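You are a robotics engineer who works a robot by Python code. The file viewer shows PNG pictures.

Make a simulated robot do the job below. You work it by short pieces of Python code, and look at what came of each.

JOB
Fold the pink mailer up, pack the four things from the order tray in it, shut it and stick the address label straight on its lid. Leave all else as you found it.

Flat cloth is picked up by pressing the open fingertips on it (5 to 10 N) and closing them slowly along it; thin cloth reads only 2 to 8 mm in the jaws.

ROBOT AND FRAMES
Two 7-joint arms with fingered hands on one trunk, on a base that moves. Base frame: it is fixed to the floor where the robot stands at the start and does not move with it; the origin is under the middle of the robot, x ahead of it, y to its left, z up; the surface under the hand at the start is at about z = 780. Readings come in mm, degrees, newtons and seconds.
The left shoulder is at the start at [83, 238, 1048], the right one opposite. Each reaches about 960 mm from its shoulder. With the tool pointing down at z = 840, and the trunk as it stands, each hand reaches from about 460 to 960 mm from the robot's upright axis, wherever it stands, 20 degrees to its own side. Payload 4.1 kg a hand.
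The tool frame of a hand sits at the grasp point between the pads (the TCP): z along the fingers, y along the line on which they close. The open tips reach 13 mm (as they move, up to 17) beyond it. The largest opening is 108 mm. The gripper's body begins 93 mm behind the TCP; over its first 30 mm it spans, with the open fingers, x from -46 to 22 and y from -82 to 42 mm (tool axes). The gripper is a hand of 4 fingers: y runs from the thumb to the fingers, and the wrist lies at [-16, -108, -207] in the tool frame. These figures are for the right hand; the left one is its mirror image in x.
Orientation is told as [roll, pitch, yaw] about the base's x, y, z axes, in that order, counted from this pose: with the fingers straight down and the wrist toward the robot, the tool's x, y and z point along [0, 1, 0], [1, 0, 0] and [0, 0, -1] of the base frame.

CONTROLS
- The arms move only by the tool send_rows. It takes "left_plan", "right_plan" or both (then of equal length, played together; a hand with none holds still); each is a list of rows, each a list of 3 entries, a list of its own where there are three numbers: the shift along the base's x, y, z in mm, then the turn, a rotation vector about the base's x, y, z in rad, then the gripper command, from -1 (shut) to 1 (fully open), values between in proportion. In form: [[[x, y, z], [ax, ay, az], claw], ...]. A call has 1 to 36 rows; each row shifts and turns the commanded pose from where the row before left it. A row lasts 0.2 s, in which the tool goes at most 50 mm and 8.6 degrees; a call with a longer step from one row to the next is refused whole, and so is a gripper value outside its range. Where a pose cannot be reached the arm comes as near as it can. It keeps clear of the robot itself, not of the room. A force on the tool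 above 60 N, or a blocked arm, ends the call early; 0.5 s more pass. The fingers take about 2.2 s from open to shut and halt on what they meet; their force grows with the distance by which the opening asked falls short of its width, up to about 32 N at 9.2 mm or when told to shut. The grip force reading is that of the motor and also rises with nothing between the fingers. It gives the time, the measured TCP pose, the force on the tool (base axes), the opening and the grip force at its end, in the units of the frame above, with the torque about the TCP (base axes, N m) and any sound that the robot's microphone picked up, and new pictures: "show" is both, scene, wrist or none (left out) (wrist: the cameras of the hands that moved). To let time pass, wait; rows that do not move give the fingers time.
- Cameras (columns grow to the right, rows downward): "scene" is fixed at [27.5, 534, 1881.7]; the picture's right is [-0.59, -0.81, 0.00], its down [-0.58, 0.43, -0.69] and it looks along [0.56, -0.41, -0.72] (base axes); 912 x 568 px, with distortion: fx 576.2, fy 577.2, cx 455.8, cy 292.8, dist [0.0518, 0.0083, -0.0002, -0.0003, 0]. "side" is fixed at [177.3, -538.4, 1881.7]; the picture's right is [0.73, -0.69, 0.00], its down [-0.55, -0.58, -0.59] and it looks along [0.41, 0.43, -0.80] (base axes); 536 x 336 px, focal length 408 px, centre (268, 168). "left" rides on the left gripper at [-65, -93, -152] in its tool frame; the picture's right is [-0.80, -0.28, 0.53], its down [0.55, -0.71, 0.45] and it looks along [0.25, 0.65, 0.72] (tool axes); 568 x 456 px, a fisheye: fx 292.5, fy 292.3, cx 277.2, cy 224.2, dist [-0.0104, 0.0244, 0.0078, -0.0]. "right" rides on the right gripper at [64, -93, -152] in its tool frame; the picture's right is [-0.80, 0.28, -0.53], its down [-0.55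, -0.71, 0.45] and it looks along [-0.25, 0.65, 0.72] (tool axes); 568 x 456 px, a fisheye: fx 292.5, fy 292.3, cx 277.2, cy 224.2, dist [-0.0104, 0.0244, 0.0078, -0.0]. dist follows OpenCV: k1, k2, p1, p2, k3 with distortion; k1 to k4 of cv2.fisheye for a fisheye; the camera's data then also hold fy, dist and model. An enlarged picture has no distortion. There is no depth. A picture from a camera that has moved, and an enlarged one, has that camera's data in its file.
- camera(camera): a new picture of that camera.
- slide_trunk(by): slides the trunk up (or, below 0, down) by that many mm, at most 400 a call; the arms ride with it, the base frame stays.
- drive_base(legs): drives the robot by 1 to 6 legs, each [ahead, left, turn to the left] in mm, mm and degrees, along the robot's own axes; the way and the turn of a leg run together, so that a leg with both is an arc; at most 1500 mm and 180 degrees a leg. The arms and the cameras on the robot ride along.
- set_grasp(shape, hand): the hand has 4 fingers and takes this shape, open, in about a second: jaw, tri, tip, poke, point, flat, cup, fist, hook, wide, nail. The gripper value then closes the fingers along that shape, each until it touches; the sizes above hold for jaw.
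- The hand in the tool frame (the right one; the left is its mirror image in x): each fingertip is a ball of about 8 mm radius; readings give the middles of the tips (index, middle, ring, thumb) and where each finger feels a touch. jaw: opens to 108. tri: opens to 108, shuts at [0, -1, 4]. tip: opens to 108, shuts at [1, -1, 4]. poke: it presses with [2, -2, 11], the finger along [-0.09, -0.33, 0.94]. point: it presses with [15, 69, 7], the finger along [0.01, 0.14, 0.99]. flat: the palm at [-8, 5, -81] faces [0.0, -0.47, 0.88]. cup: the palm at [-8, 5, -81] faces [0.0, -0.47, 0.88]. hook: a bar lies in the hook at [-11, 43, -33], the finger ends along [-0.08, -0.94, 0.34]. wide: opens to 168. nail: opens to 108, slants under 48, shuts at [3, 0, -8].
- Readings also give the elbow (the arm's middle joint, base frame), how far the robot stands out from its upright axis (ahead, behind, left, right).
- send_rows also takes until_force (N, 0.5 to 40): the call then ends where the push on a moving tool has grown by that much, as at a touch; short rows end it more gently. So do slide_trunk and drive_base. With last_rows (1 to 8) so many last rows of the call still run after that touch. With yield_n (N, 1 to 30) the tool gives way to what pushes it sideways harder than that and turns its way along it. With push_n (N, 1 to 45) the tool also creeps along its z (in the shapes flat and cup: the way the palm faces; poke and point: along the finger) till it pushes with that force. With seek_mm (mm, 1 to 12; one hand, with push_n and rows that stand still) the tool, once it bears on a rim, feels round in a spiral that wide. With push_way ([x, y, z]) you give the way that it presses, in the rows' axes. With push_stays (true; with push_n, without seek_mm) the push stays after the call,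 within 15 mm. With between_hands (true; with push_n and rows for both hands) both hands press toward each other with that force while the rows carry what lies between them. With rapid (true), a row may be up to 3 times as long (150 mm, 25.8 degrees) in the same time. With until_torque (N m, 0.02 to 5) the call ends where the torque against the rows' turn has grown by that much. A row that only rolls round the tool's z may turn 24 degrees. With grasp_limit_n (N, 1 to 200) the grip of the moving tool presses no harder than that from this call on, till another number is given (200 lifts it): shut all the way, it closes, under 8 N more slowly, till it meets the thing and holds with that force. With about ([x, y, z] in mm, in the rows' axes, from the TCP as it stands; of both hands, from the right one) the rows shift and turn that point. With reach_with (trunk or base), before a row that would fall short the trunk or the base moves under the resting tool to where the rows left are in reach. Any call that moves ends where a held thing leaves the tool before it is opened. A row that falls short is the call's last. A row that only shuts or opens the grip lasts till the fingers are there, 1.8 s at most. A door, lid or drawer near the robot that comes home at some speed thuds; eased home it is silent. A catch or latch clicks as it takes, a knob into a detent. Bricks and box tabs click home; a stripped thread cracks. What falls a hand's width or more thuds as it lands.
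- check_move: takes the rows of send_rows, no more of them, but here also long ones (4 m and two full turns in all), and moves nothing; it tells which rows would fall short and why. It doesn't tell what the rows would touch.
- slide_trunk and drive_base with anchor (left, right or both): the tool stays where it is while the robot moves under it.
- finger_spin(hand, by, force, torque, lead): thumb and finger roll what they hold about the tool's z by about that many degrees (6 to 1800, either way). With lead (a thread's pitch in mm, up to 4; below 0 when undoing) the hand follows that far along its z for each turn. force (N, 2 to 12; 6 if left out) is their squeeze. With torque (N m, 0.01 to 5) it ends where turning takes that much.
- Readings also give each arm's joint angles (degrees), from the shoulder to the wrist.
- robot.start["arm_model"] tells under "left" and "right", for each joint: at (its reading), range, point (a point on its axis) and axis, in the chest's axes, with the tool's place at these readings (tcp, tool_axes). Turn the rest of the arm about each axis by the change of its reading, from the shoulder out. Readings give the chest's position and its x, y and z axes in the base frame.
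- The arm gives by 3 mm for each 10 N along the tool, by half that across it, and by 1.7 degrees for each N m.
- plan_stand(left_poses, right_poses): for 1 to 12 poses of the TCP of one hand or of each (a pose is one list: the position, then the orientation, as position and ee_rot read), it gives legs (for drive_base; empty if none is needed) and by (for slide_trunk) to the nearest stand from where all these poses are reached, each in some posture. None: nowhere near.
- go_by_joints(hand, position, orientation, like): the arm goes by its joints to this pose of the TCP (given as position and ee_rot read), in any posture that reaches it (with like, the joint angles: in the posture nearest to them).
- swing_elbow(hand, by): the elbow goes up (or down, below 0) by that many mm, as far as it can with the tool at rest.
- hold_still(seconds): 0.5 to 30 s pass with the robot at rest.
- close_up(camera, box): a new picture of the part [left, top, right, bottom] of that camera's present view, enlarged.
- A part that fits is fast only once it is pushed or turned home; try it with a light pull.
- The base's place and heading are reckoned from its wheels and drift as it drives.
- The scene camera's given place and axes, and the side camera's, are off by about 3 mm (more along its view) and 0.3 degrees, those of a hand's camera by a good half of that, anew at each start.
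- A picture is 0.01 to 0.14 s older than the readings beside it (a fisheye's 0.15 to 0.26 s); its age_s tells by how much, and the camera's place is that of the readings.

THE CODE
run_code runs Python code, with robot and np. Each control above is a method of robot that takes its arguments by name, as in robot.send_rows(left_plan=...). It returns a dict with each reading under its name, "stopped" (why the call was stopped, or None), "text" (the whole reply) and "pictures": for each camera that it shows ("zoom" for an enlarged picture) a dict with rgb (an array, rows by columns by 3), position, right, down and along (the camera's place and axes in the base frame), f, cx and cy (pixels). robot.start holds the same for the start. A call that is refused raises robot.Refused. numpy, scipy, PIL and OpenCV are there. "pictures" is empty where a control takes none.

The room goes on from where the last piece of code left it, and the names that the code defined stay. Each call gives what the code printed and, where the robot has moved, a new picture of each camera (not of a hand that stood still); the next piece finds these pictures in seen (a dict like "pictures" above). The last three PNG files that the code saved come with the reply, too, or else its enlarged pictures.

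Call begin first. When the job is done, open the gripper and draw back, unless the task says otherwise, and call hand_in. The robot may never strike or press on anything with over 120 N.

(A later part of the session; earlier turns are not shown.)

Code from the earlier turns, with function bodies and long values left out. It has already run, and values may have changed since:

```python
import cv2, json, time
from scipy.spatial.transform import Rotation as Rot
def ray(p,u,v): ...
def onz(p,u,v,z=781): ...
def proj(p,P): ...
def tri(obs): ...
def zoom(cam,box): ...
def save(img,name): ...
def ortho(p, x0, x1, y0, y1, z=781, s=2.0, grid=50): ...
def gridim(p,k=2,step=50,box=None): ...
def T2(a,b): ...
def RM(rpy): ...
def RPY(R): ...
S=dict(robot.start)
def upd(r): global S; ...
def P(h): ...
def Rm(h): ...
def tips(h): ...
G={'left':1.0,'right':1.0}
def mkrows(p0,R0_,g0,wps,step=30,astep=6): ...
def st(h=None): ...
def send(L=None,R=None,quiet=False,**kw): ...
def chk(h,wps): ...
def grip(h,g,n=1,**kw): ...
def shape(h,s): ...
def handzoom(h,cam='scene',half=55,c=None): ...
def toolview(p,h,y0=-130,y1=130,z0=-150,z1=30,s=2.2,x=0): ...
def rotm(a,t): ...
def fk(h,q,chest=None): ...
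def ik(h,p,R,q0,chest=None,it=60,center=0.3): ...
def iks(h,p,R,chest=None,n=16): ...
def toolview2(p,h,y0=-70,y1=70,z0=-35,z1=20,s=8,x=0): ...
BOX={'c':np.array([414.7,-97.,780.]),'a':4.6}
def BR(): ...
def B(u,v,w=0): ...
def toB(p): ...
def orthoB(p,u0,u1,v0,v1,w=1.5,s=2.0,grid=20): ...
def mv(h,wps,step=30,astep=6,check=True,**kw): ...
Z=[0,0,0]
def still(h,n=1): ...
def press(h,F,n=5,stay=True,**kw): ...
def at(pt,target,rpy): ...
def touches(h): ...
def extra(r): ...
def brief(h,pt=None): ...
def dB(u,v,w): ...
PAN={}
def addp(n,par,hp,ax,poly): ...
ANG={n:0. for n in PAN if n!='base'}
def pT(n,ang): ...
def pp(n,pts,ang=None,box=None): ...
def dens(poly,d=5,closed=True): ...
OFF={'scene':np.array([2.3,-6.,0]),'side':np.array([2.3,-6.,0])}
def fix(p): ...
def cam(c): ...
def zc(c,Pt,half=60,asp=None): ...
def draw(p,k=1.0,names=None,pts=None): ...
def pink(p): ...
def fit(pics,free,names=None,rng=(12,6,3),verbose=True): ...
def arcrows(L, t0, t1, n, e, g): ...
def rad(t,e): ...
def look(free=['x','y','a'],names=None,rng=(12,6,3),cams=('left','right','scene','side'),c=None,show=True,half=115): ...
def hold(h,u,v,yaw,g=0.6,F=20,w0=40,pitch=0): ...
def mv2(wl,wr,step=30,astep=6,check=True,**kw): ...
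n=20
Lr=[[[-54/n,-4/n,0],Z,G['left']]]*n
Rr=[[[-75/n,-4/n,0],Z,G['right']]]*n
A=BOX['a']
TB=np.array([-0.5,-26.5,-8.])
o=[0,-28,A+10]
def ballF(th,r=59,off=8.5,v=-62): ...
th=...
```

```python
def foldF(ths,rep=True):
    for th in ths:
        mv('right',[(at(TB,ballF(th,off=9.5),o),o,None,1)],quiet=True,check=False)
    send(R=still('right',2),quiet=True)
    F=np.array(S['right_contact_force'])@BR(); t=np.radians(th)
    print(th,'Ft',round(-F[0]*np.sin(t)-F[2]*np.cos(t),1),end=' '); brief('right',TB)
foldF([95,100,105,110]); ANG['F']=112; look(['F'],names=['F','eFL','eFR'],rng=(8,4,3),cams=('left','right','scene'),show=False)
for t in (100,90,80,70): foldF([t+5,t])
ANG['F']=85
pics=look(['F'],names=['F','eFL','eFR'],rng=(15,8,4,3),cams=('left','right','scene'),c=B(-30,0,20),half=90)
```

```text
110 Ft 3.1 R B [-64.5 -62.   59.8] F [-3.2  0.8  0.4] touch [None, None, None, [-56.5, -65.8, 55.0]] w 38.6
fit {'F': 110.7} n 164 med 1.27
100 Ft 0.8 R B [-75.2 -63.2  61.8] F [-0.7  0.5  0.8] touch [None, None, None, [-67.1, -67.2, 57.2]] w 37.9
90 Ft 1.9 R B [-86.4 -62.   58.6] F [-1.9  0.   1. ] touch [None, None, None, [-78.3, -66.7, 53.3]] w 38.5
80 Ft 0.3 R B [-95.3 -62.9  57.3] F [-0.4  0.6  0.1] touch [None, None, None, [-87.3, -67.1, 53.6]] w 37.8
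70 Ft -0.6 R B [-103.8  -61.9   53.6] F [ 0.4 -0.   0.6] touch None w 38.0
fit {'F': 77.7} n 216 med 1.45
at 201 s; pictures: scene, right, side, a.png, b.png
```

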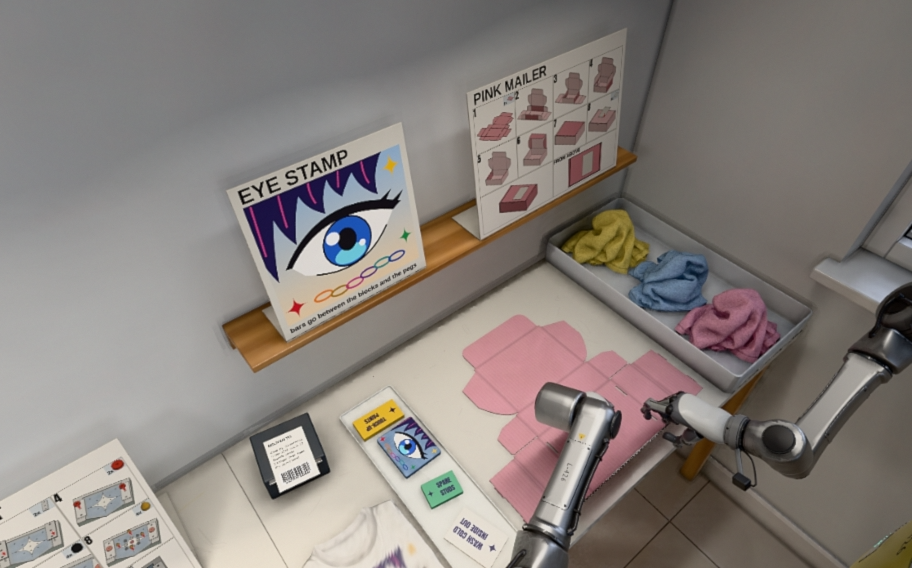

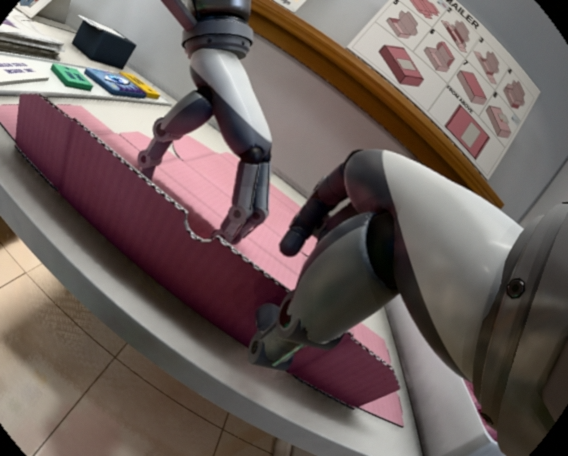

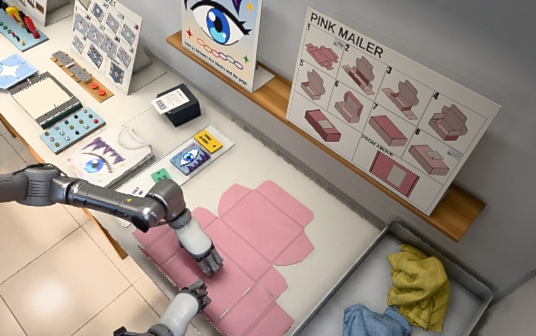

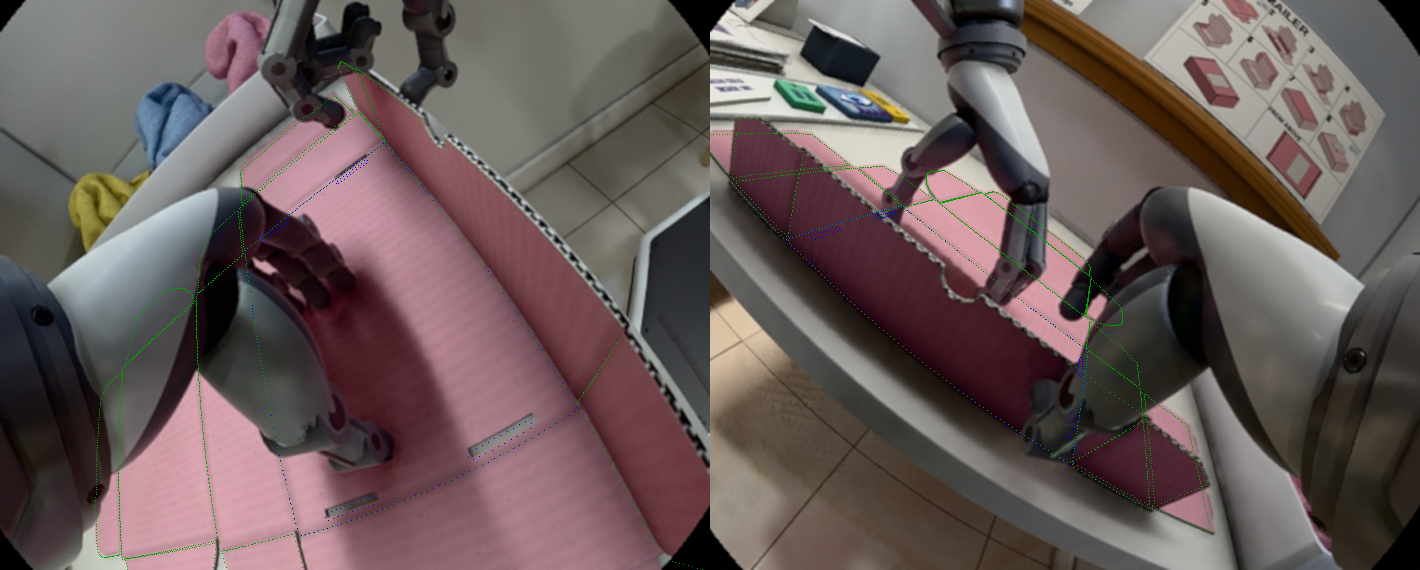

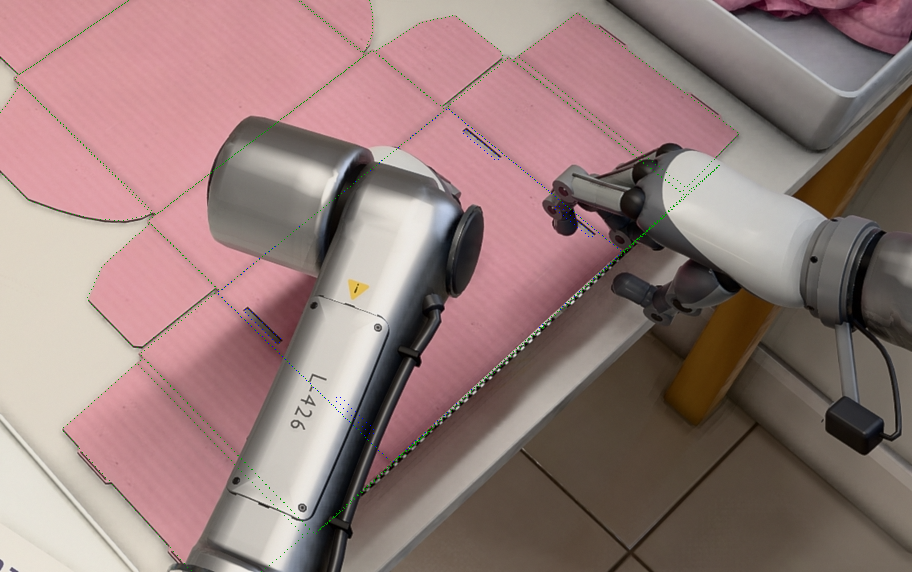

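```python
foldF([76,82,88,94,100,106,112,118,122,126]); ANG['F']=126; look(['F'],names=['F','eFL','eFR'],rng=(8,4,3),cams=('left','right','scene'),show=False)
foldF([120,112,104,96,88,80,75])
ANG['F']=90
pics=look(['F'],names=['F','eFL','eFR'],rng=(15,8,4,3),cams=('left','right','scene'),show=False)
upd(robot.hold_still(seconds=10))
pics=look(['F'],names=['F','eFL','eFR'],rng=(8,4,3),cams=('left','right','scene'),c=B(-30,0,20),half=90)
```

```text
126 Ft 3.8 R B [-46.9 -61.7  53.8] F [-3.9  1.1  1.1] touch [None, None, None, [-38.7, -65.7, 49.8]] w 37.2
fit {'F': 122.7} n 119 med 1.12
75 Ft 0.2 R B [-102.   -62.2   57.3] F [-0.2  0.2  0.1] touch None w 38.6
fit {'F': 92.8} n 136 med 0.62
fit {'F': 92.7} n 149 med 0.68
at 223 s; pictures: scene, right, side, a.png, b.png
```

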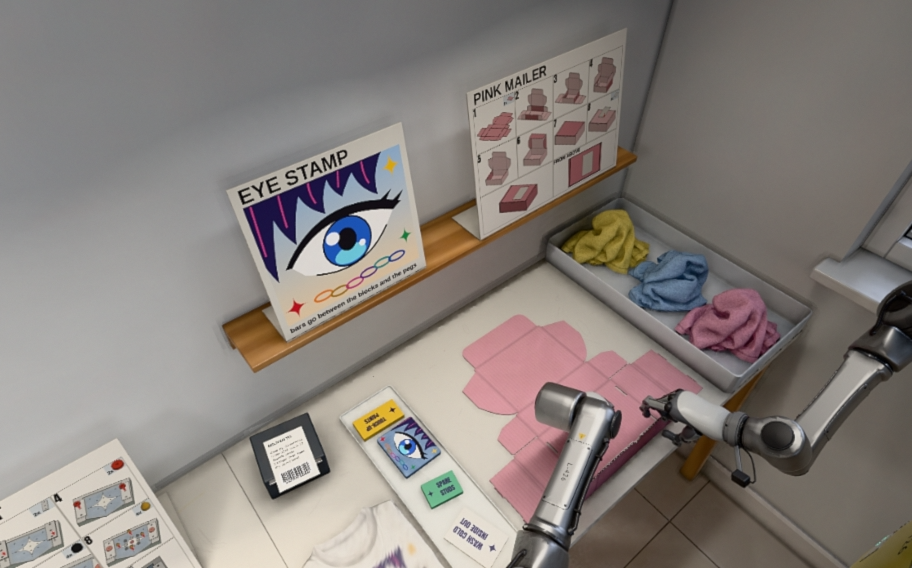

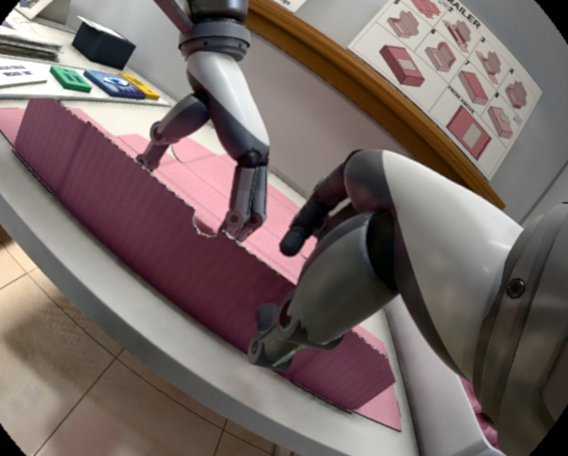

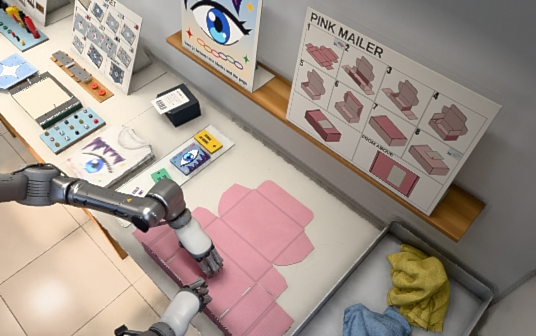

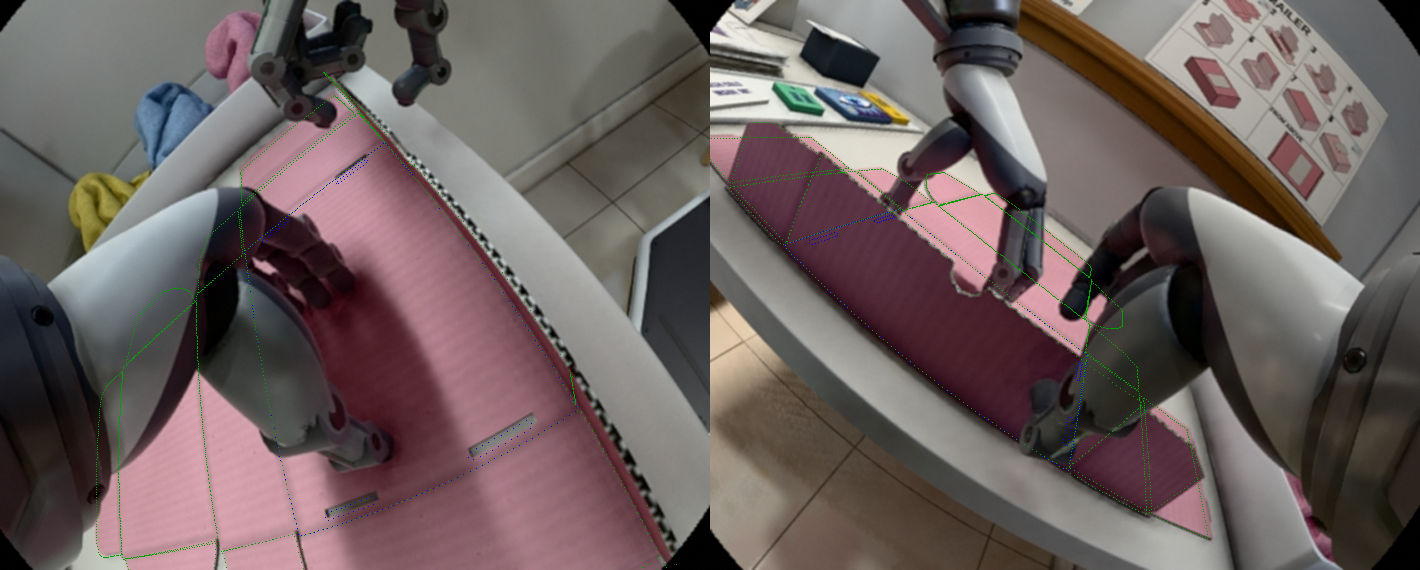

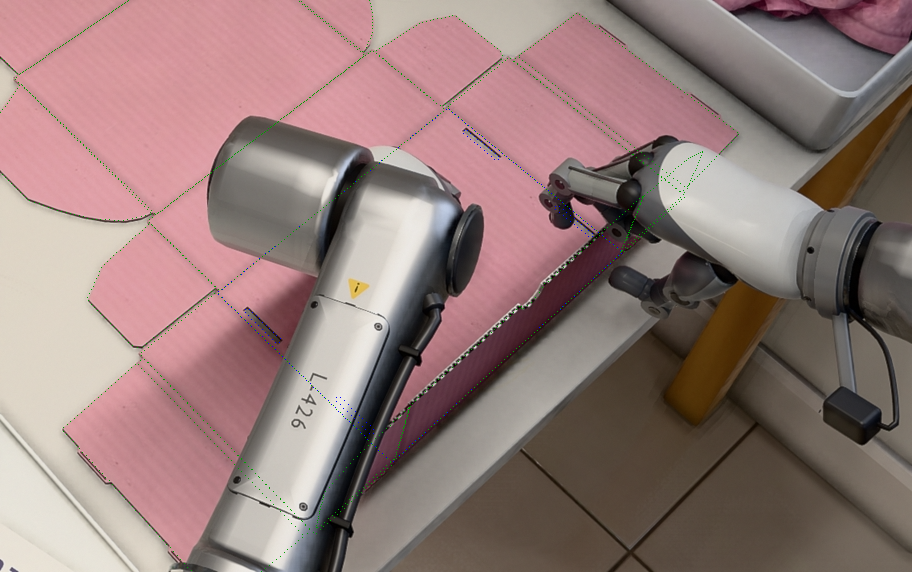

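```python
SH={'left':'jaw','right':'nail'}
def shape(h,s):
    r=upd(robot.set_grasp(shape=s,hand=h)); G[h]=1.0; SH[h]=s; extra(r); return r
def _i(g,tab):
    ks=sorted(tab); a=np.array([tab[k] for k in ks],float)
    return np.array([[np.interp(g,ks,a[:,i,j]) for j in range(3)] for i in range(a.shape[1])])
TH={1:[(-4,-47,-52),(-6,-57,-17),(-7,-61,2)],0:[(-3,-46,-52),(-4,-43,-15),(-4,-35,3)],-1:[(0,-34,-49),(1,-20,-15),(1,-8,2)]}
CUR={'mid':[(-10,36,-29),(-10,5,-30),(-10,-4,-51)],'ring':[(-29,33,-36),(-28,3,-38),(-27,-8,-60)]}
def fingers(s,g):
    f=dict(CUR)
    if s in('jaw','tri'):
        f['thumb']=_i(g,TH)
        f['index']=_i(g,{1:[(9,48,-36),(9,57,-10),(9,62,4)],0:[(9,47,-35),(9,43,-8),(9,35,5)],-1:[(9,30,-34),(8,19,-8),(8,8,4)]})
        f['mid']=_i(g,{1:[(-10,69,-41),(-10,69,-10),(-10,62,4)],0:[(-10,59,-35),(-10,51,-5),(-10,35,5)],-1:[(-10,44,-30),(-10,27,-3),(-10,8,4)]})
        if s=='jaw': f['ring']=_i(g,{1:[(-29,60,-45),(-28,66,-15),(-28,62,0)],0:[(-29,54,-40),(-28,48,-10),(-28,36,0)],-1:[(-29,38,-36),(-28,24,-8),(-28,8,0)]})
    elif s=='tip':
        f['thumb']=_i(g,TH); f['index']=_i(g,{1:[(4,49,-36),(2,57,-10),(1,62,3)],0:[(3,48,-34),(1,43,-8),(0,34,4)],-1:[(4,30,-33),(2,19,-7),(1,8,4)]})
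    elif s=='nail':
        f['thumb']=_i(g,{1:TH[1],0.15:[(-3,-45,-52),(-3,-52,-18),(-3,-38,-2)],-0.12:[(-2,-43,-51),(-2,-53,-17),(-2,-32,-9)],-0.3:[(-2,-42,-50),(-1,-49,-16),(-.5,-26.5,-8)],-1:[(0,-32,-49),(1,-31,-13),(2,-8,-9)]})
        f['index']=_i(g,{1:[(4,49,-36),(2,57,-10),(1,62,3)],0.15:[(4,54,-38),(1,50,-12),(0,38,-1)],-0.12:[(5,57,-40),(2,48,-15),(1,31,-8)],-0.3:[(5,55,-38),(2,44,-14),(1,27,-8)],-1:[(6,42,-35),(3,27,-11),(3,8,-8)]})
    elif s=='poke': f['thumb']=[(0,-48,-52),(3,-22,-26),(6,-3,-45)]; f['index']=[(6,17,-35),(4,8,-10),(2,-1,4)]
    elif s=='point': f['thumb']=[(6,-18,-51),(9,10,-26),(11,35,-28)]; f['index']=[(12,48,-36),(13,58,-10),(14,66,3)]
    elif s=='flat': f={'thumb':[(9,7,-66),(12,36,-42),(14,53,-29)],'index':[(11,68,-47),(12,87,-28),(12,98,-20)],'mid':[(-11,79,-52),(-11,103,-31),(-11,115,-21)],'ring':[(-33,72,-55),(-35,94,-36),(-36,106,-26)]}
    return f
BASES={'thumb':(5,-28,-100),'index':(10,35,-84),'mid':(-10,38,-84),'ring':(-30,33,-86)}
BODY=[('palm',(-10,25,-92),20),('palm',(8,10,-100),16),('palm',(-32,10,-100),17),('palm',(-10,0,-108),22),('palm',(-12,-25,-120),26),('palm',(-14,-48,-133),29),('flange',(-16,-64,-149),36),
      ('wrist',(-16,-92,-186),52),('wrist',(-16,-108,-207),52),('wrist',(-16,-126,-231),52),('cam',(66,-100,-160),22),('cam',(35,-85,-160),12)]
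def spheres(h,p,R,s=None,g=None,q=None,chest=None):
    s=s or SH[h]; g=G[h] if g is None else g; out=list(BODY)
    for n,c in fingers(s,g).items():
        c=np.array([BASES[n]]+[tuple(x) for x in c],float); th=n=='thumb'
        for t in (0,.33,.66): out.append((n+'0',c[0]+(c[1]-c[0])*t,14 if th else 9.5))
        for t in (0,.33,.66): out.append((n+'1',c[1]+(c[2]-c[1])*t,(11 if t==0 else 9) if th else 8.5))
        out+= [(n+'2',c[2],9 if th else 8),(n+'2',(c[2]+c[3])/2,8),(n+'T',c[3],8.3)]
    N=[o[0] for o in out]; C=np.array([o[1] for o in out],float); r=[o[2] for o in out]
    if h=='left': C[:,0]*=-1
    C=C@R.T+p
    if q is not None:
        t,Rt,pts,axs=fk(h,q,chest); pts=pts+(p-t)
        e=pts[4]+axs[4]*((pts[5]-pts[4])@axs[4])
        ex=[('fore',pts[4]+(e-pts[4])*k,45) for k in (0,.2,.4,.6,.8,1)]+[('elbow',pts[3],65)]
        N+=[o[0] for o in ex]; C=np.vstack([C,[o[1] for o in ex]]); r+=[o[2] for o in ex]
    return N,C,np.array(r,float)
def dbox(C,c,half,a):
    d=np.abs((C-c)@Rot.from_euler('z',a,degrees=True).as_matrix())-half
    return np.linalg.norm(np.maximum(d,0),axis=1)+np.minimum(d.max(1),0)
ROOM={'table':([545,-6,755],[294,1500,25],3.6),'bin':([556,-532,818],[295,155,40],2.5),'cloth':([556,-545,840],[270,120,75],2.5),'tray':([502,253,784],[230,69,5],2.7),'items':([580,255,790],[120,60,18],2.7),
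      'shelf':([780,-36,1245],[62,500,165],3.1),'wall':([915,0,1200],[100,2000,800],3.1),'printer':([690,455,818],[65,58,38],-6),'shirt':([390,445,795],[125,115,17],3)}
def dpanel(C,n,ang,box):
    R,t=pT(n,ang); Rb=Rot.from_euler('z',box['a'],degrees=True).as_matrix()
    L=((C-box['c'])@Rb-t)@R; poly=PAN[n]['poly'][:,:2].astype(np.float32)
    d=np.array([max(0,-cv2.pointPolygonTest(poly,(float(x),float(y)),True)) for x,y in L[:,:2]])
    return np.hypot(d,L[:,2])-0.8
def clear(h,p,R,s=None,g=None,ang=None,box=None,q=None,other=None,lim=12,chest=None,skip=()):
    R=RM(R) if np.ndim(R)==1 else R
    N,C,r=spheres(h,p,R,s,g,q,chest); a=dict(ANG); a.update(ang or {}); box=box or BOX; res=[]
    for n,(c,hf,aa) in ROOM.items():
        d=dbox(C,np.array(c),np.array(hf),aa)-r; i=d.argmin(); res.append((d[i],n,N[i]))
    for n in PAN:
        d=dpanel(C,n,a,box)-r
        for i in {N[j]:j for j in np.argsort(-d) if d[j]<lim}.values(): res.append((d[i],n,N[i]))
    if other is not None:
        N2,C2,r2=other; D=np.linalg.norm(C[:,None]-C2[None],axis=2)-r[:,None]-r2[None]; i,j=np.unravel_index(D.argmin(),D.shape); res.append((D[i,j]-10,'OTHER.'+N2[j]+'+10',N[i]))
    return ' '.join(f'{b}/{a}:{d:.0f}' for d,a,b in sorted(res)[:7] if d<lim and a not in skip)
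def cur(h): return spheres(h,P(h),Rm(h),q=S[h+'_joint angles'])
def path(h,poses,q0=None,chest=None,s=None,g=None,other=None,lim=12,skip=(),pr=True):
    q=np.array(S[h+'_joint angles'] if q0 is None else q0,float); worst=99
    for k,ps in enumerate(poses):
        R=RM(ps[1]) if np.ndim(ps[1])==1 else ps[1]
        q,e,m,_=ik(h,np.array(ps[0]),R,q,chest); worst=min(worst,m if e<3 else -e)
        if pr: print(k,'OK ' if e<3 else f'FAR{e:.0f}',int(m),np.round(q).astype(int),clear(h,np.array(ps[0]),R,s,g,ps[2] if len(ps)>2 else None,q=q,other=other,lim=lim,chest=chest,skip=skip))
    return worst
def RB(axis,deg): return rotm(BR()@np.array(axis,float),np.radians(deg))
def mir(h,pt): return np.array(pt,float)*([-1,1,1] if h=='left' else 1)
def hookK(h,th,yaw=75,mism=18,u=195,v=145):
    s=1 if h=='left' else -1; k='L' if s>0 else 'R'; e=min(1,th/25)
    ang={'K':th,'lid':11*e,'f'+k:14*e}; a=dict(ANG); a.update(ang)
    ball=pp('f'+k,[[u,s*v,-9.3]],a)[0]
    R=RB([0,-1,0],max(0,th+ang['lid']-mism))@RM([0,-25,BOX['a']-s*yaw])
    return at(mir(h,TB),ball,R),R,ang
for h in ('left','right'):
  for ch in ([-175,0,1265],[-175,0,1150],[-100,0,1200]):
    print(h,ch); path(h,[hookK(h,t) for t in (10,30,50,70,85)],q0=[45,47,-54,103,86,-61,-38],chest=ch,s='nail',g=-0.3,lim=8)
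```

```text
left [-175, 0, 1265]
0 OK  40 [ 43  18 -29  59  89 -52 -65] thumbT/fL:0 thumb2/fL:2 thumb1/fL:4 indexT/lid:5 indexT/fL:7
1 OK  47 [ 32  24 -33  86  77 -37 -64] thumbT/fL:0 thumb2/fL:3 thumb1/fL:5
2 OK  44 [ 26  30 -40 100  66 -21 -68] thumbT/fL:0 thumb2/fL:3 thumb1/fL:5
3 OK  38 [ 21  33 -48 105  51  -3 -73] thumbT/fL:0 thumb2/fL:3 thumb1/fL:5
4 OK  39 [ 17  34 -53 104  35  11 -74] thumbT/fL:0 thumb2/fL:3 thumb1/fL:5
left [-175, 0, 1150]
0 OK  49 [ 46  27 -34  77  87 -52 -45] thumbT/fL:0 thumb2/fL:2 thumb1/fL:4 indexT/lid:5 indexT/fL:7
1 OK  45 [ 39  33 -37  99  70 -39 -43] thumbT/fL:0 thumb2/fL:3 thumb1/fL:5
2 OK  33 [ 31  34 -39 111  51 -28 -44] thumbT/fL:0 thumb2/fL:3 thumb1/fL:5
3 OK  27 [ 23  35 -43 117  31 -15 -48] thumbT/fL:0 thumb2/fL:3 thumb1/fL:5
4 OK  27 [ 17  34 -45 116  14  -3 -50] thumbT/fL:0 thumb2/fL:3 thumb1/fL:5
left [-100, 0, 1200]
0 OK  52 [ 37  32 -41  92  82 -43 -38] thumbT/fL:0 thumb2/fL:2 thumb1/fL:4 indexT/lid:5 indexT/fL:7
1 OK  34 [ 30  36 -43 109  59 -32 -35] thumbT/fL:0 thumb2/fL:3 thumb1/fL:5
2 OK  26 [ 21  37 -45 118  36 -23 -36] thumbT/fL:0 thumb2/fL:3 thumb1/fL:5
3 OK  24 [ 13  36 -48 120  11 -10 -37] thumbT/fL:0 thumb2/fL:3 thumb1/fL:5
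4 OK  27 [  6  32 -47 117  -7   3 -39] thumbT/fL:0 thumb2/fL:3 thumb1/fL:5
right [-175, 0, 1265]
0 FAR7 14 [  58   22   -8   17   91  -79 -101] wrist/cloth:-8 thumbT/fR:0 thumb2/fR:2 thumb1/fR:4 indexT/lid:5 indexT/fR:7
1 FAR1931 1 [ 169    6   -1    3  100 -110 -171] fore/cloth:-101 fore/bin:-82 elbow/table:-68 thumbT/fR:0 thumb2/fR:3 thumb1/fR:5
2 FAR1796 1 [ 169  -12   -3    3  106 -114 -171] elbow/cloth:-96 elbow/bin:-39 thumbT/fR:0 thumb2/fR:3 thumb1/fR:5
3 FAR1756 1 [ 169  -12   -6    3  127 -114 -171] elbow/cloth:-93 elbow/bin:-36 thumbT/fR:0 thumb2/fR:3 thumb1/fR:5
4 FAR1798 1 [ 169   -1  -16    3  163 -114 -171] fore/cloth:-91 elbow/bin:-70 elbow/table:-62 thumbT/fR:0 thumb2/fR:3 thumb1/fR:5
right [-175, 0, 1150]
0 OK  38 [ 48  33 -18  57 100 -76 -71] wrist/cloth:-8 thumbT/fR:0 thumb2/fR:2 thumb1/fR:4 indexT/lid:5 indexT/fR:7
1 OK  48 [ 34  36 -10  85  96 -67 -77] fore/cloth:-1 thumbT/fR:0 thumb2/fR:3 thumb1/fR:5
2 OK  44 [ 24  33  -2 100  94 -62 -90] thumbT/fR:0 thumb2/fR:3 thumb1/fR:5 fore/cloth:5
3 OK  34 [  14   26    7  109   97  -62 -110] wrist/cloth:-28 thumbT/fR:0 thumb2/fR:3 cam/bin:5 thumb1/fR:5
4 OK  32 [   9   18   15  112  101  -68 -128] wrist/cloth:-51 wrist/bin:-9 thumbT/fR:0 thumb2/fR:3 thumb1/fR:5
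right [-100, 0, 1200]
0 OK  44 [ 34  37 -20  77 100 -70 -67] wrist/cloth:-8 thumbT/fR:0 thumb2/fR:2 thumb1/fR:4 indexT/lid:5 indexT/fR:7
1 OK  46 [ 21  37 -10  98  95 -62 -76] fore/cloth:0 thumbT/fR:0 thumb2/fR:3 thumb1/fR:5
2 OK  34 [ 11  33  -1 110  95 -59 -92] thumbT/fR:0 thumb2/fR:3 thumb1/fR:5 wrist/cloth:5
3 OK  27 [   2   24    9  117   99  -62 -115] wrist/cloth:-28 thumbT/fR:0 thumb2/fR:3 cam/bin:5 thumb1/fR:5
4 OK  26 [  -3   15   16  118  104  -70 -134] wrist/cloth:-51 wrist/bin:-9 thumbT/fR:0 thumb2/fR:3 thumb1/fR:5
at 223 s; pictures: none, as the robot has not moved
```

```python
mv('right',[(P('right')+dB(-5,0,70),None)],quiet=True)
mv('left',[(P('left')+[0,0,100],None),(B(150,230,110),[0,-25,A-75])],quiet=True)
shape('left','nail'); grip('left',-0.3,n=3,quiet=True)
mv('right',[(B(-74,-35,150),[0,0,A])],quiet=True)
shape('right','jaw'); grip('right',-0.2,n=2,quiet=True)
pics=look(['x','y','a','F'],rng=(8,4,3),show=False); A=BOX['a']
def tilt(beta,pt=(-74,-35,50),piv=358):
    R=RB([0,1,0],beta); return B(piv,0,0)+R@(B(*pt)-B(piv,0,0)), RB([0,1,0],beta*0.7)@RM([0,0,A])
path('right',[tilt(b) for b in (0,5,10,16)],g=-1)
chk('right',[tilt(b) for b in (0,8,16)])
```

```text
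fit {'x': 362.5, 'y': -103.0, 'a': 3.5, 'F': 92.0} n 925 med 1.38
0 OK  14 [ 29  48 -74 130   3 -83  84] thumbT/F:-2 ringT/F:-1 indexT/F:-0 midT/F:-0 thumb2/F:5 index2/F:5 ring2/F:8
1 OK  9 [ 37  50 -73 134  14 -87  85] thumbT/F:7 indexT/F:9 midT/F:9
2 OK  7 [ 50  55 -80 137  26 -85  92] 
3 OK  7 [ 64  58 -83 137  41 -81  95] 
every row is in reach
right fingertips at the last pose, as now bent (base frame): [[347.0, -131.0, 939.0], [349.0, -149.0, 939.0], [353.0, -166.0, 943.0], [296.0, -145.0, 951.0]]
at 236 s; pictures: scene, right, left, side, 356_zoom.png, 358_zoom.png
```

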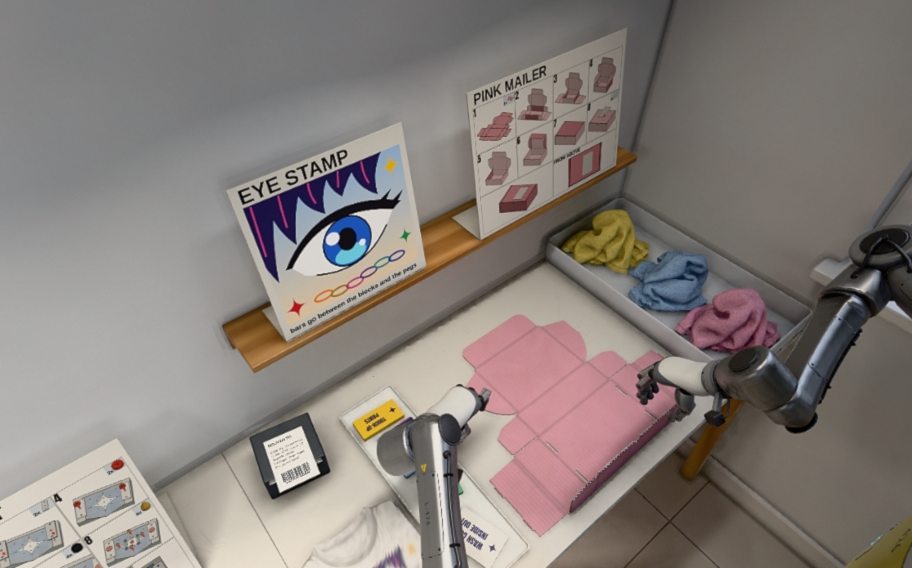

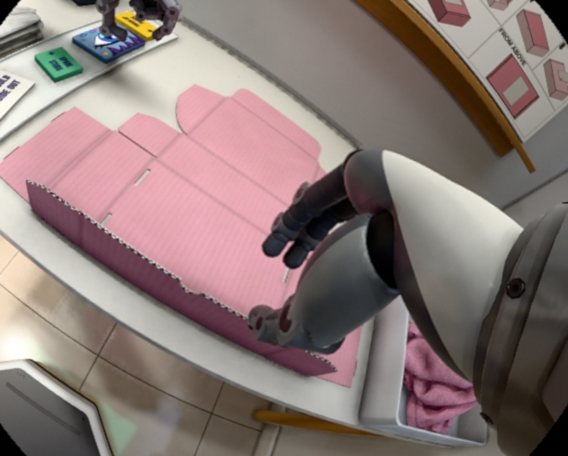

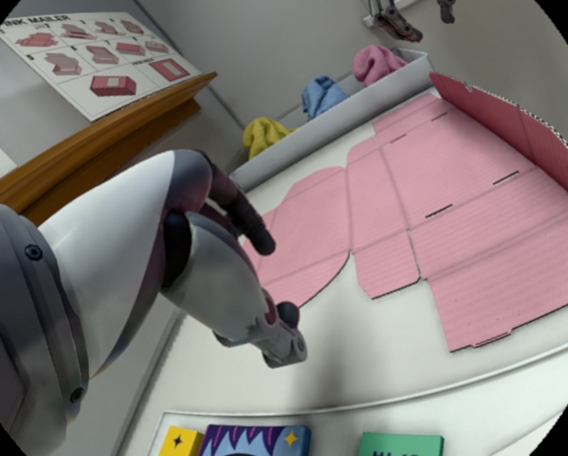

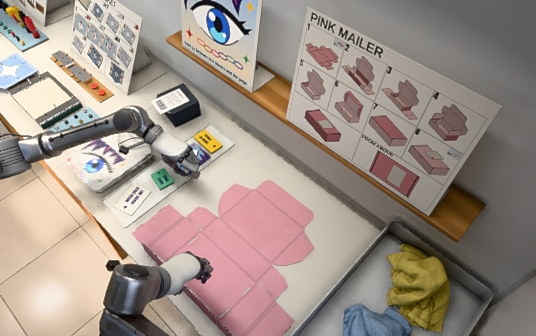

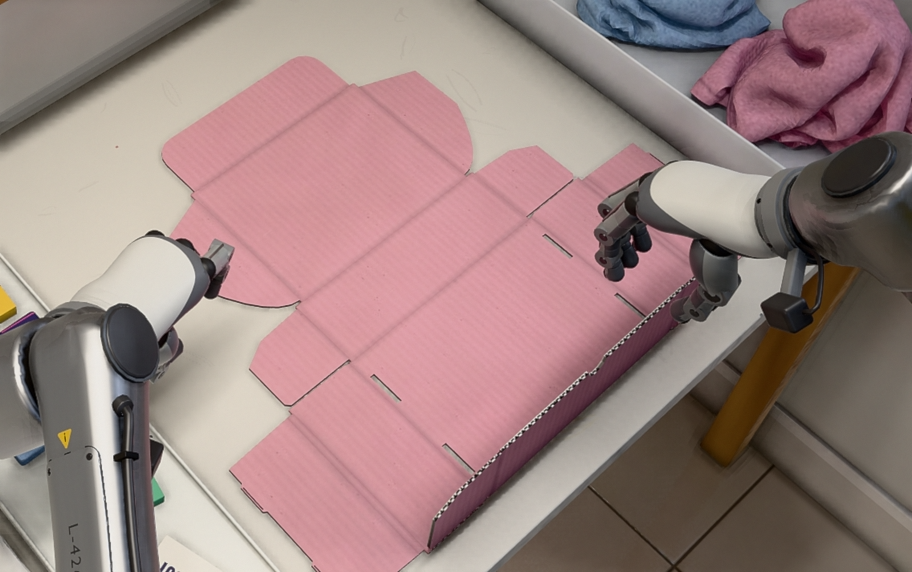

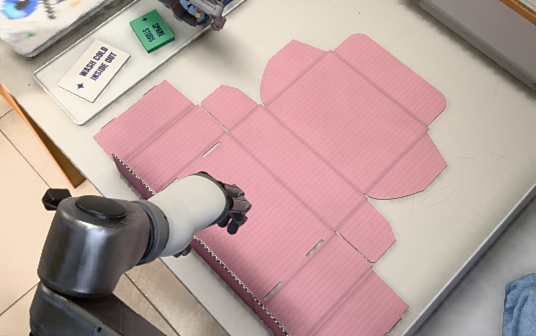

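```python
mv('right',[tilt(0)],step=15,quiet=True)
grip('right',-1,n=3,grasp_limit_n=14); print(touches('right'))
mv('right',[tilt(b)+(None,2) for b in np.arange(2,18,2)]+[(None,None,None,2)],check=False)
print(touches('right'))
pl=cam('left'); z=zc('left',B(190,140,30),90); save(z['rgb'],'a.png')
ps=zc('scene',B(150,60,40),100); save(ps['rgb'],'b.png')
```

```text
R p [ 292.  -143.7  832.4] r [0.3 0.  3.9] F [-0.3  0.  -0.6] w 1.3 gf 13.9 j [  51   54 -100  131    4  -77  106] el [ 159 -494 1135]
[[-74.1, -28.4, 48.8], [-73.0, -45.0, 49.9], [-74.4, -64.0, 52.1], [-76.8, -36.2, 48.4]]
R p [ 321.4 -139.8  945.5] r [-0.2 10.9  3.4] F [ 0.2  0.1 -0.7] w 0.9 gf 14.2 j [ 68  59 -90 138  40 -78  98] el [ 194 -489 1238]
[[-44.7, -25.2, 163.1], [-44.8, -42.8, 163.0], [-44.9, -60.2, 166.0], [-47.7, -32.4, 162.5]]
at 245 s; pictures: scene, right, side, a.png, b.png
```

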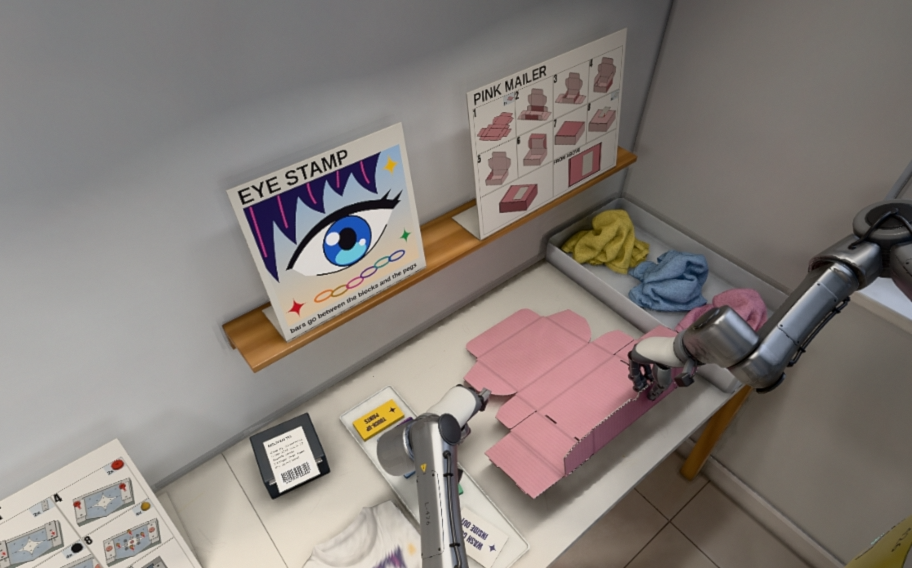

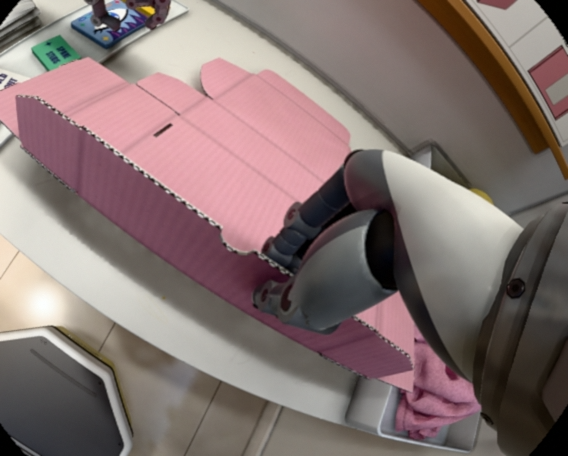

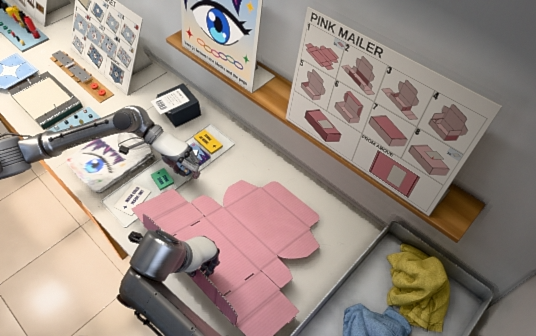

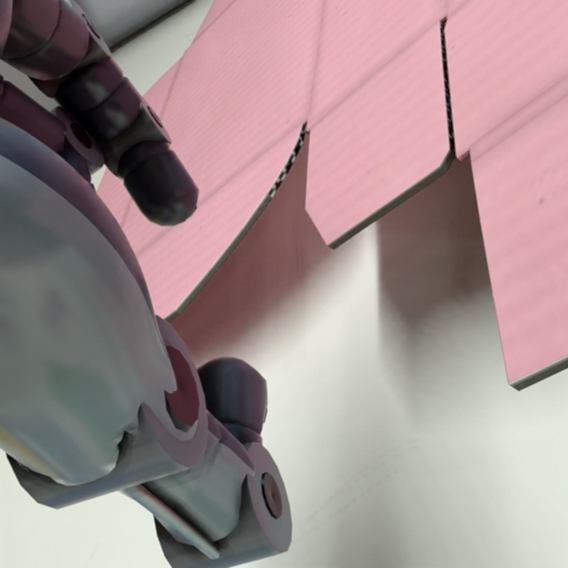

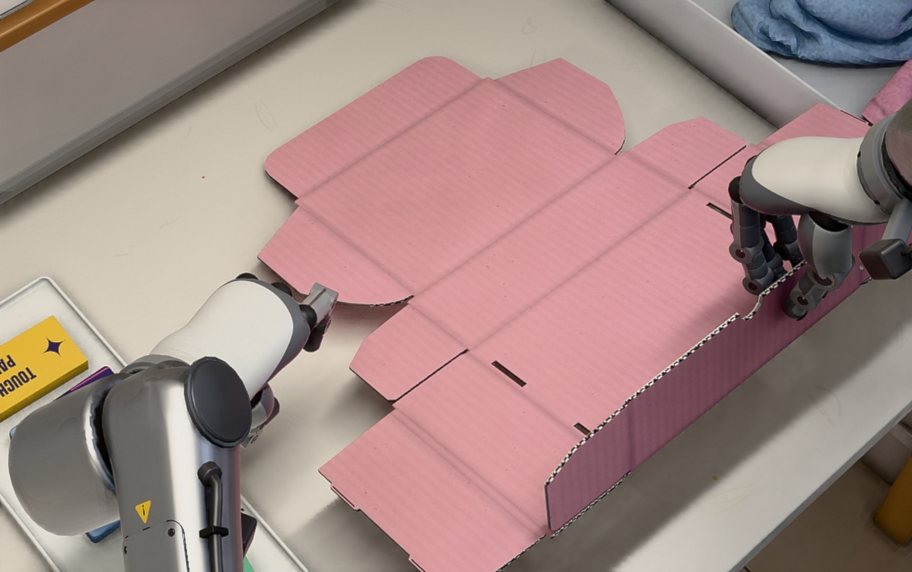

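```python
ANG.update(bp=0.,br=0.,bz=0.,bu=0.,bv=0.,by=0.)
def pT(n,ang):
    p=PAN[n]
    if p['par'] is None: return rotm([0,0,1],np.radians(ang['by']))@rotm([0,1,0],np.radians(ang['bp']))@rotm([1,0,0],np.radians(ang['br'])),np.array([ang['bu'],ang['bv'],1.2+ang['bz']])
    R,t=pT(p['par'],ang); Ri=rotm(p['ax'],np.radians(ang[n]))
    return R@Ri, t+R@(p['hp']-Ri@p['hp'])
ANG.update(bp=17,bz=95,bu=14,K=3,lid=2)
pics=look(['bp','br','bz','bu','bv','by','K','lid'],rng=(14,8,4,3),c=B(100,0,60))
for u,v in ((195,158),(195,145),(211,167),(208,100),(358,0)): print(u,v,toB(pp('fL' if v>107 else 'lid' if u<296 else 'tuck',[[u,v,-0.8]])))
```

```text
fit {'bp': 14.8, 'br': -2.2, 'bz': 98.3, 'bu': 15.7, 'bv': -0.2, 'by': -3.0, 'K': -1.3, 'lid': 1.6} n 742 med 0.85
195 158 [[210.3 147.5  41.7]]
195 145 [[209.7 134.5  42.2]]
211 167 [[226.1 155.6  37.4]]
208 100 [[220.3  88.9  40.7]]
358 0 [[361.1 -18.6   6.9]]
at 245 s; pictures: a.png, b.png, c.png
```

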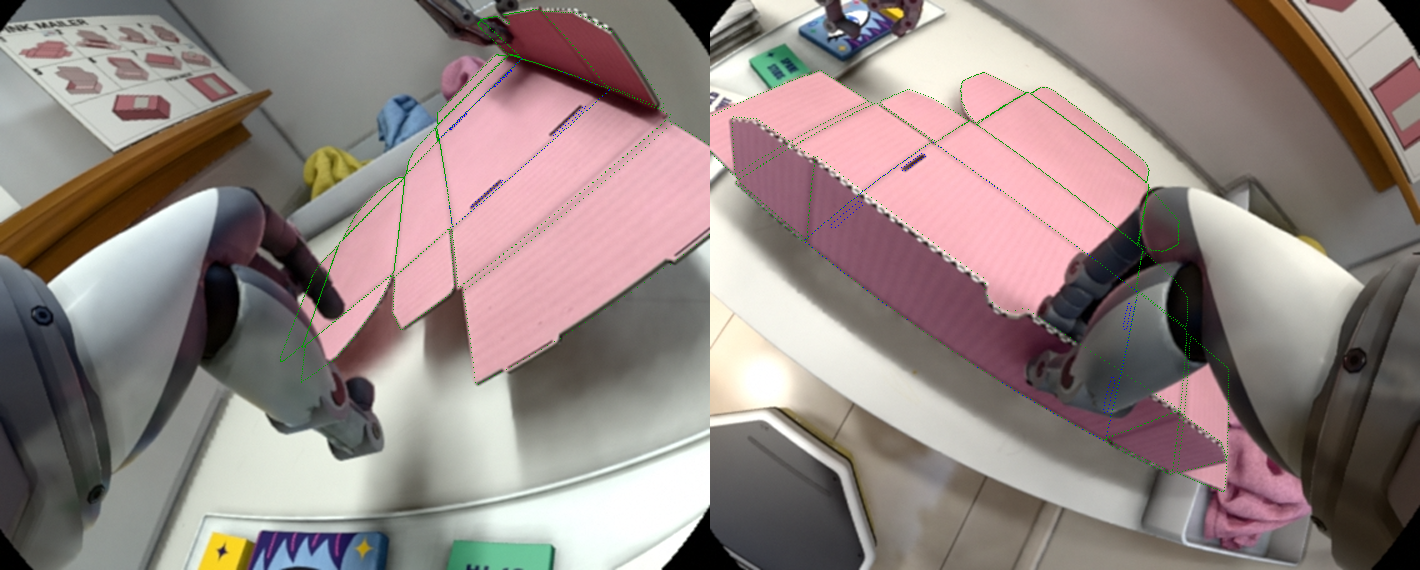

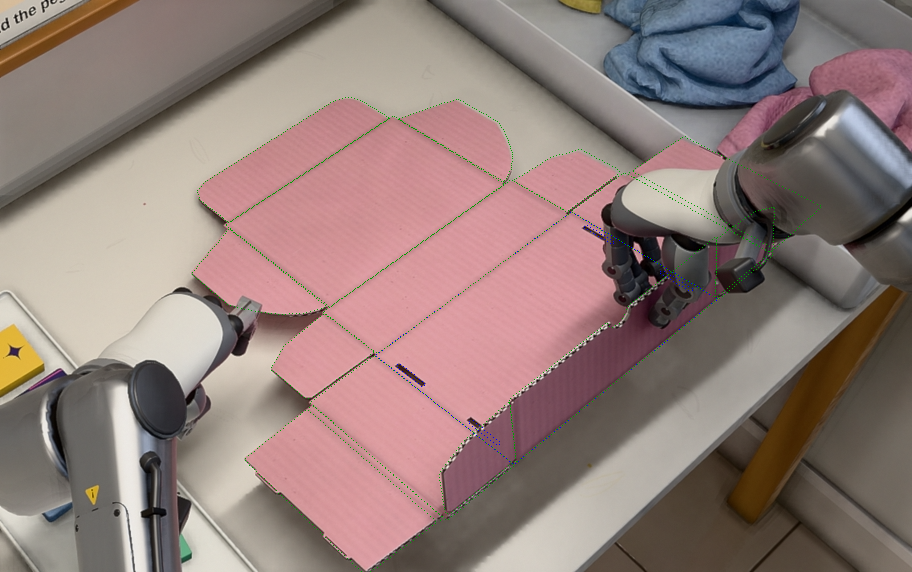

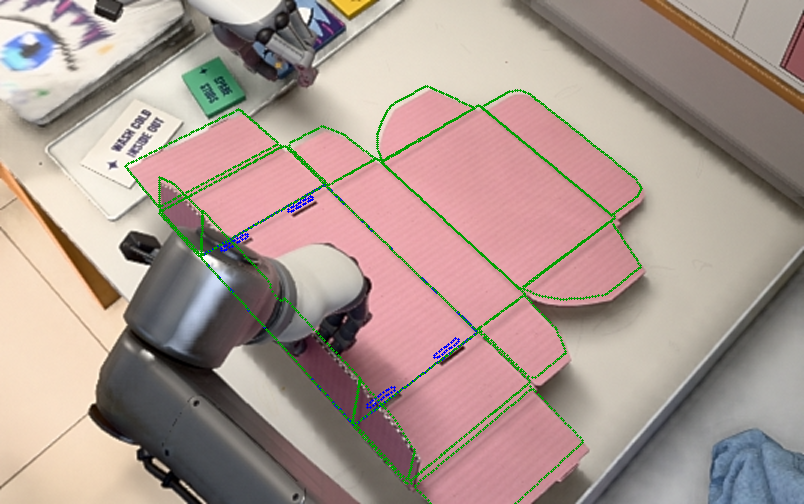

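```python
OFF['side']+=np.array([1.5,3.4,0]); OFF['scene']+=np.array([-0.6,-1.5,0])
TBL=mir('left',TB); o=[0,-33,A-76]
wp=[(at(TBL,B(188,205,55),o),o),(at(TBL,B(195,172,33),o),o),(at(TBL,B(198,160,29),o),o),(at(TBL,B(204,134,28),o),o)]
path('left',wp,other=cur('right'),lim=15)
mv('left',wp[:1],quiet=True)
mv('left',wp[1:],step=8,until_force=3); brief('left',TBL)
save(np.hstack([zc('left',B(200,140,30),70)['rgb'],zc('right',B(200,140,30),50)['rgb']]),'a.png')
save(zc('side',B(200,140,30),35)['rgb'],'b.png')
```

```text
0 OK  43 [ 37  21 -16  66  92 -62 -70] 
1 OK  38 [ 40  16 -15  58  90 -61 -74] indexT/fL:8
2 OK  37 [ 41  14 -15  56  90 -60 -75] indexT/fL:4 index2/fL:12 thumbT/fL:13 mid2/fL:13 thumb2/table:14 indexT/lid:15
3 OK  35 [ 43  12 -16  52  90 -59 -77] indexT/lid:4 indexT/fL:6 thumbT/fL:7 thumb1/fL:10 thumb2/fL:10 index2/lid:12 mid2/fL:13
L p [565.4  18.6 814.8] r [  0.4 -33.  -72.8] F [-0.5  1.1 -1. ] w 37.6 gf 0.0 j [ 44  16 -24  54  97 -54 -77] el [ 191  291 1022]
L B [204.  135.   27.1] F [-0.4  1.1 -1. ] touch None w 37.6
at 251 s; pictures: scene, left, side, a.png, b.png
```

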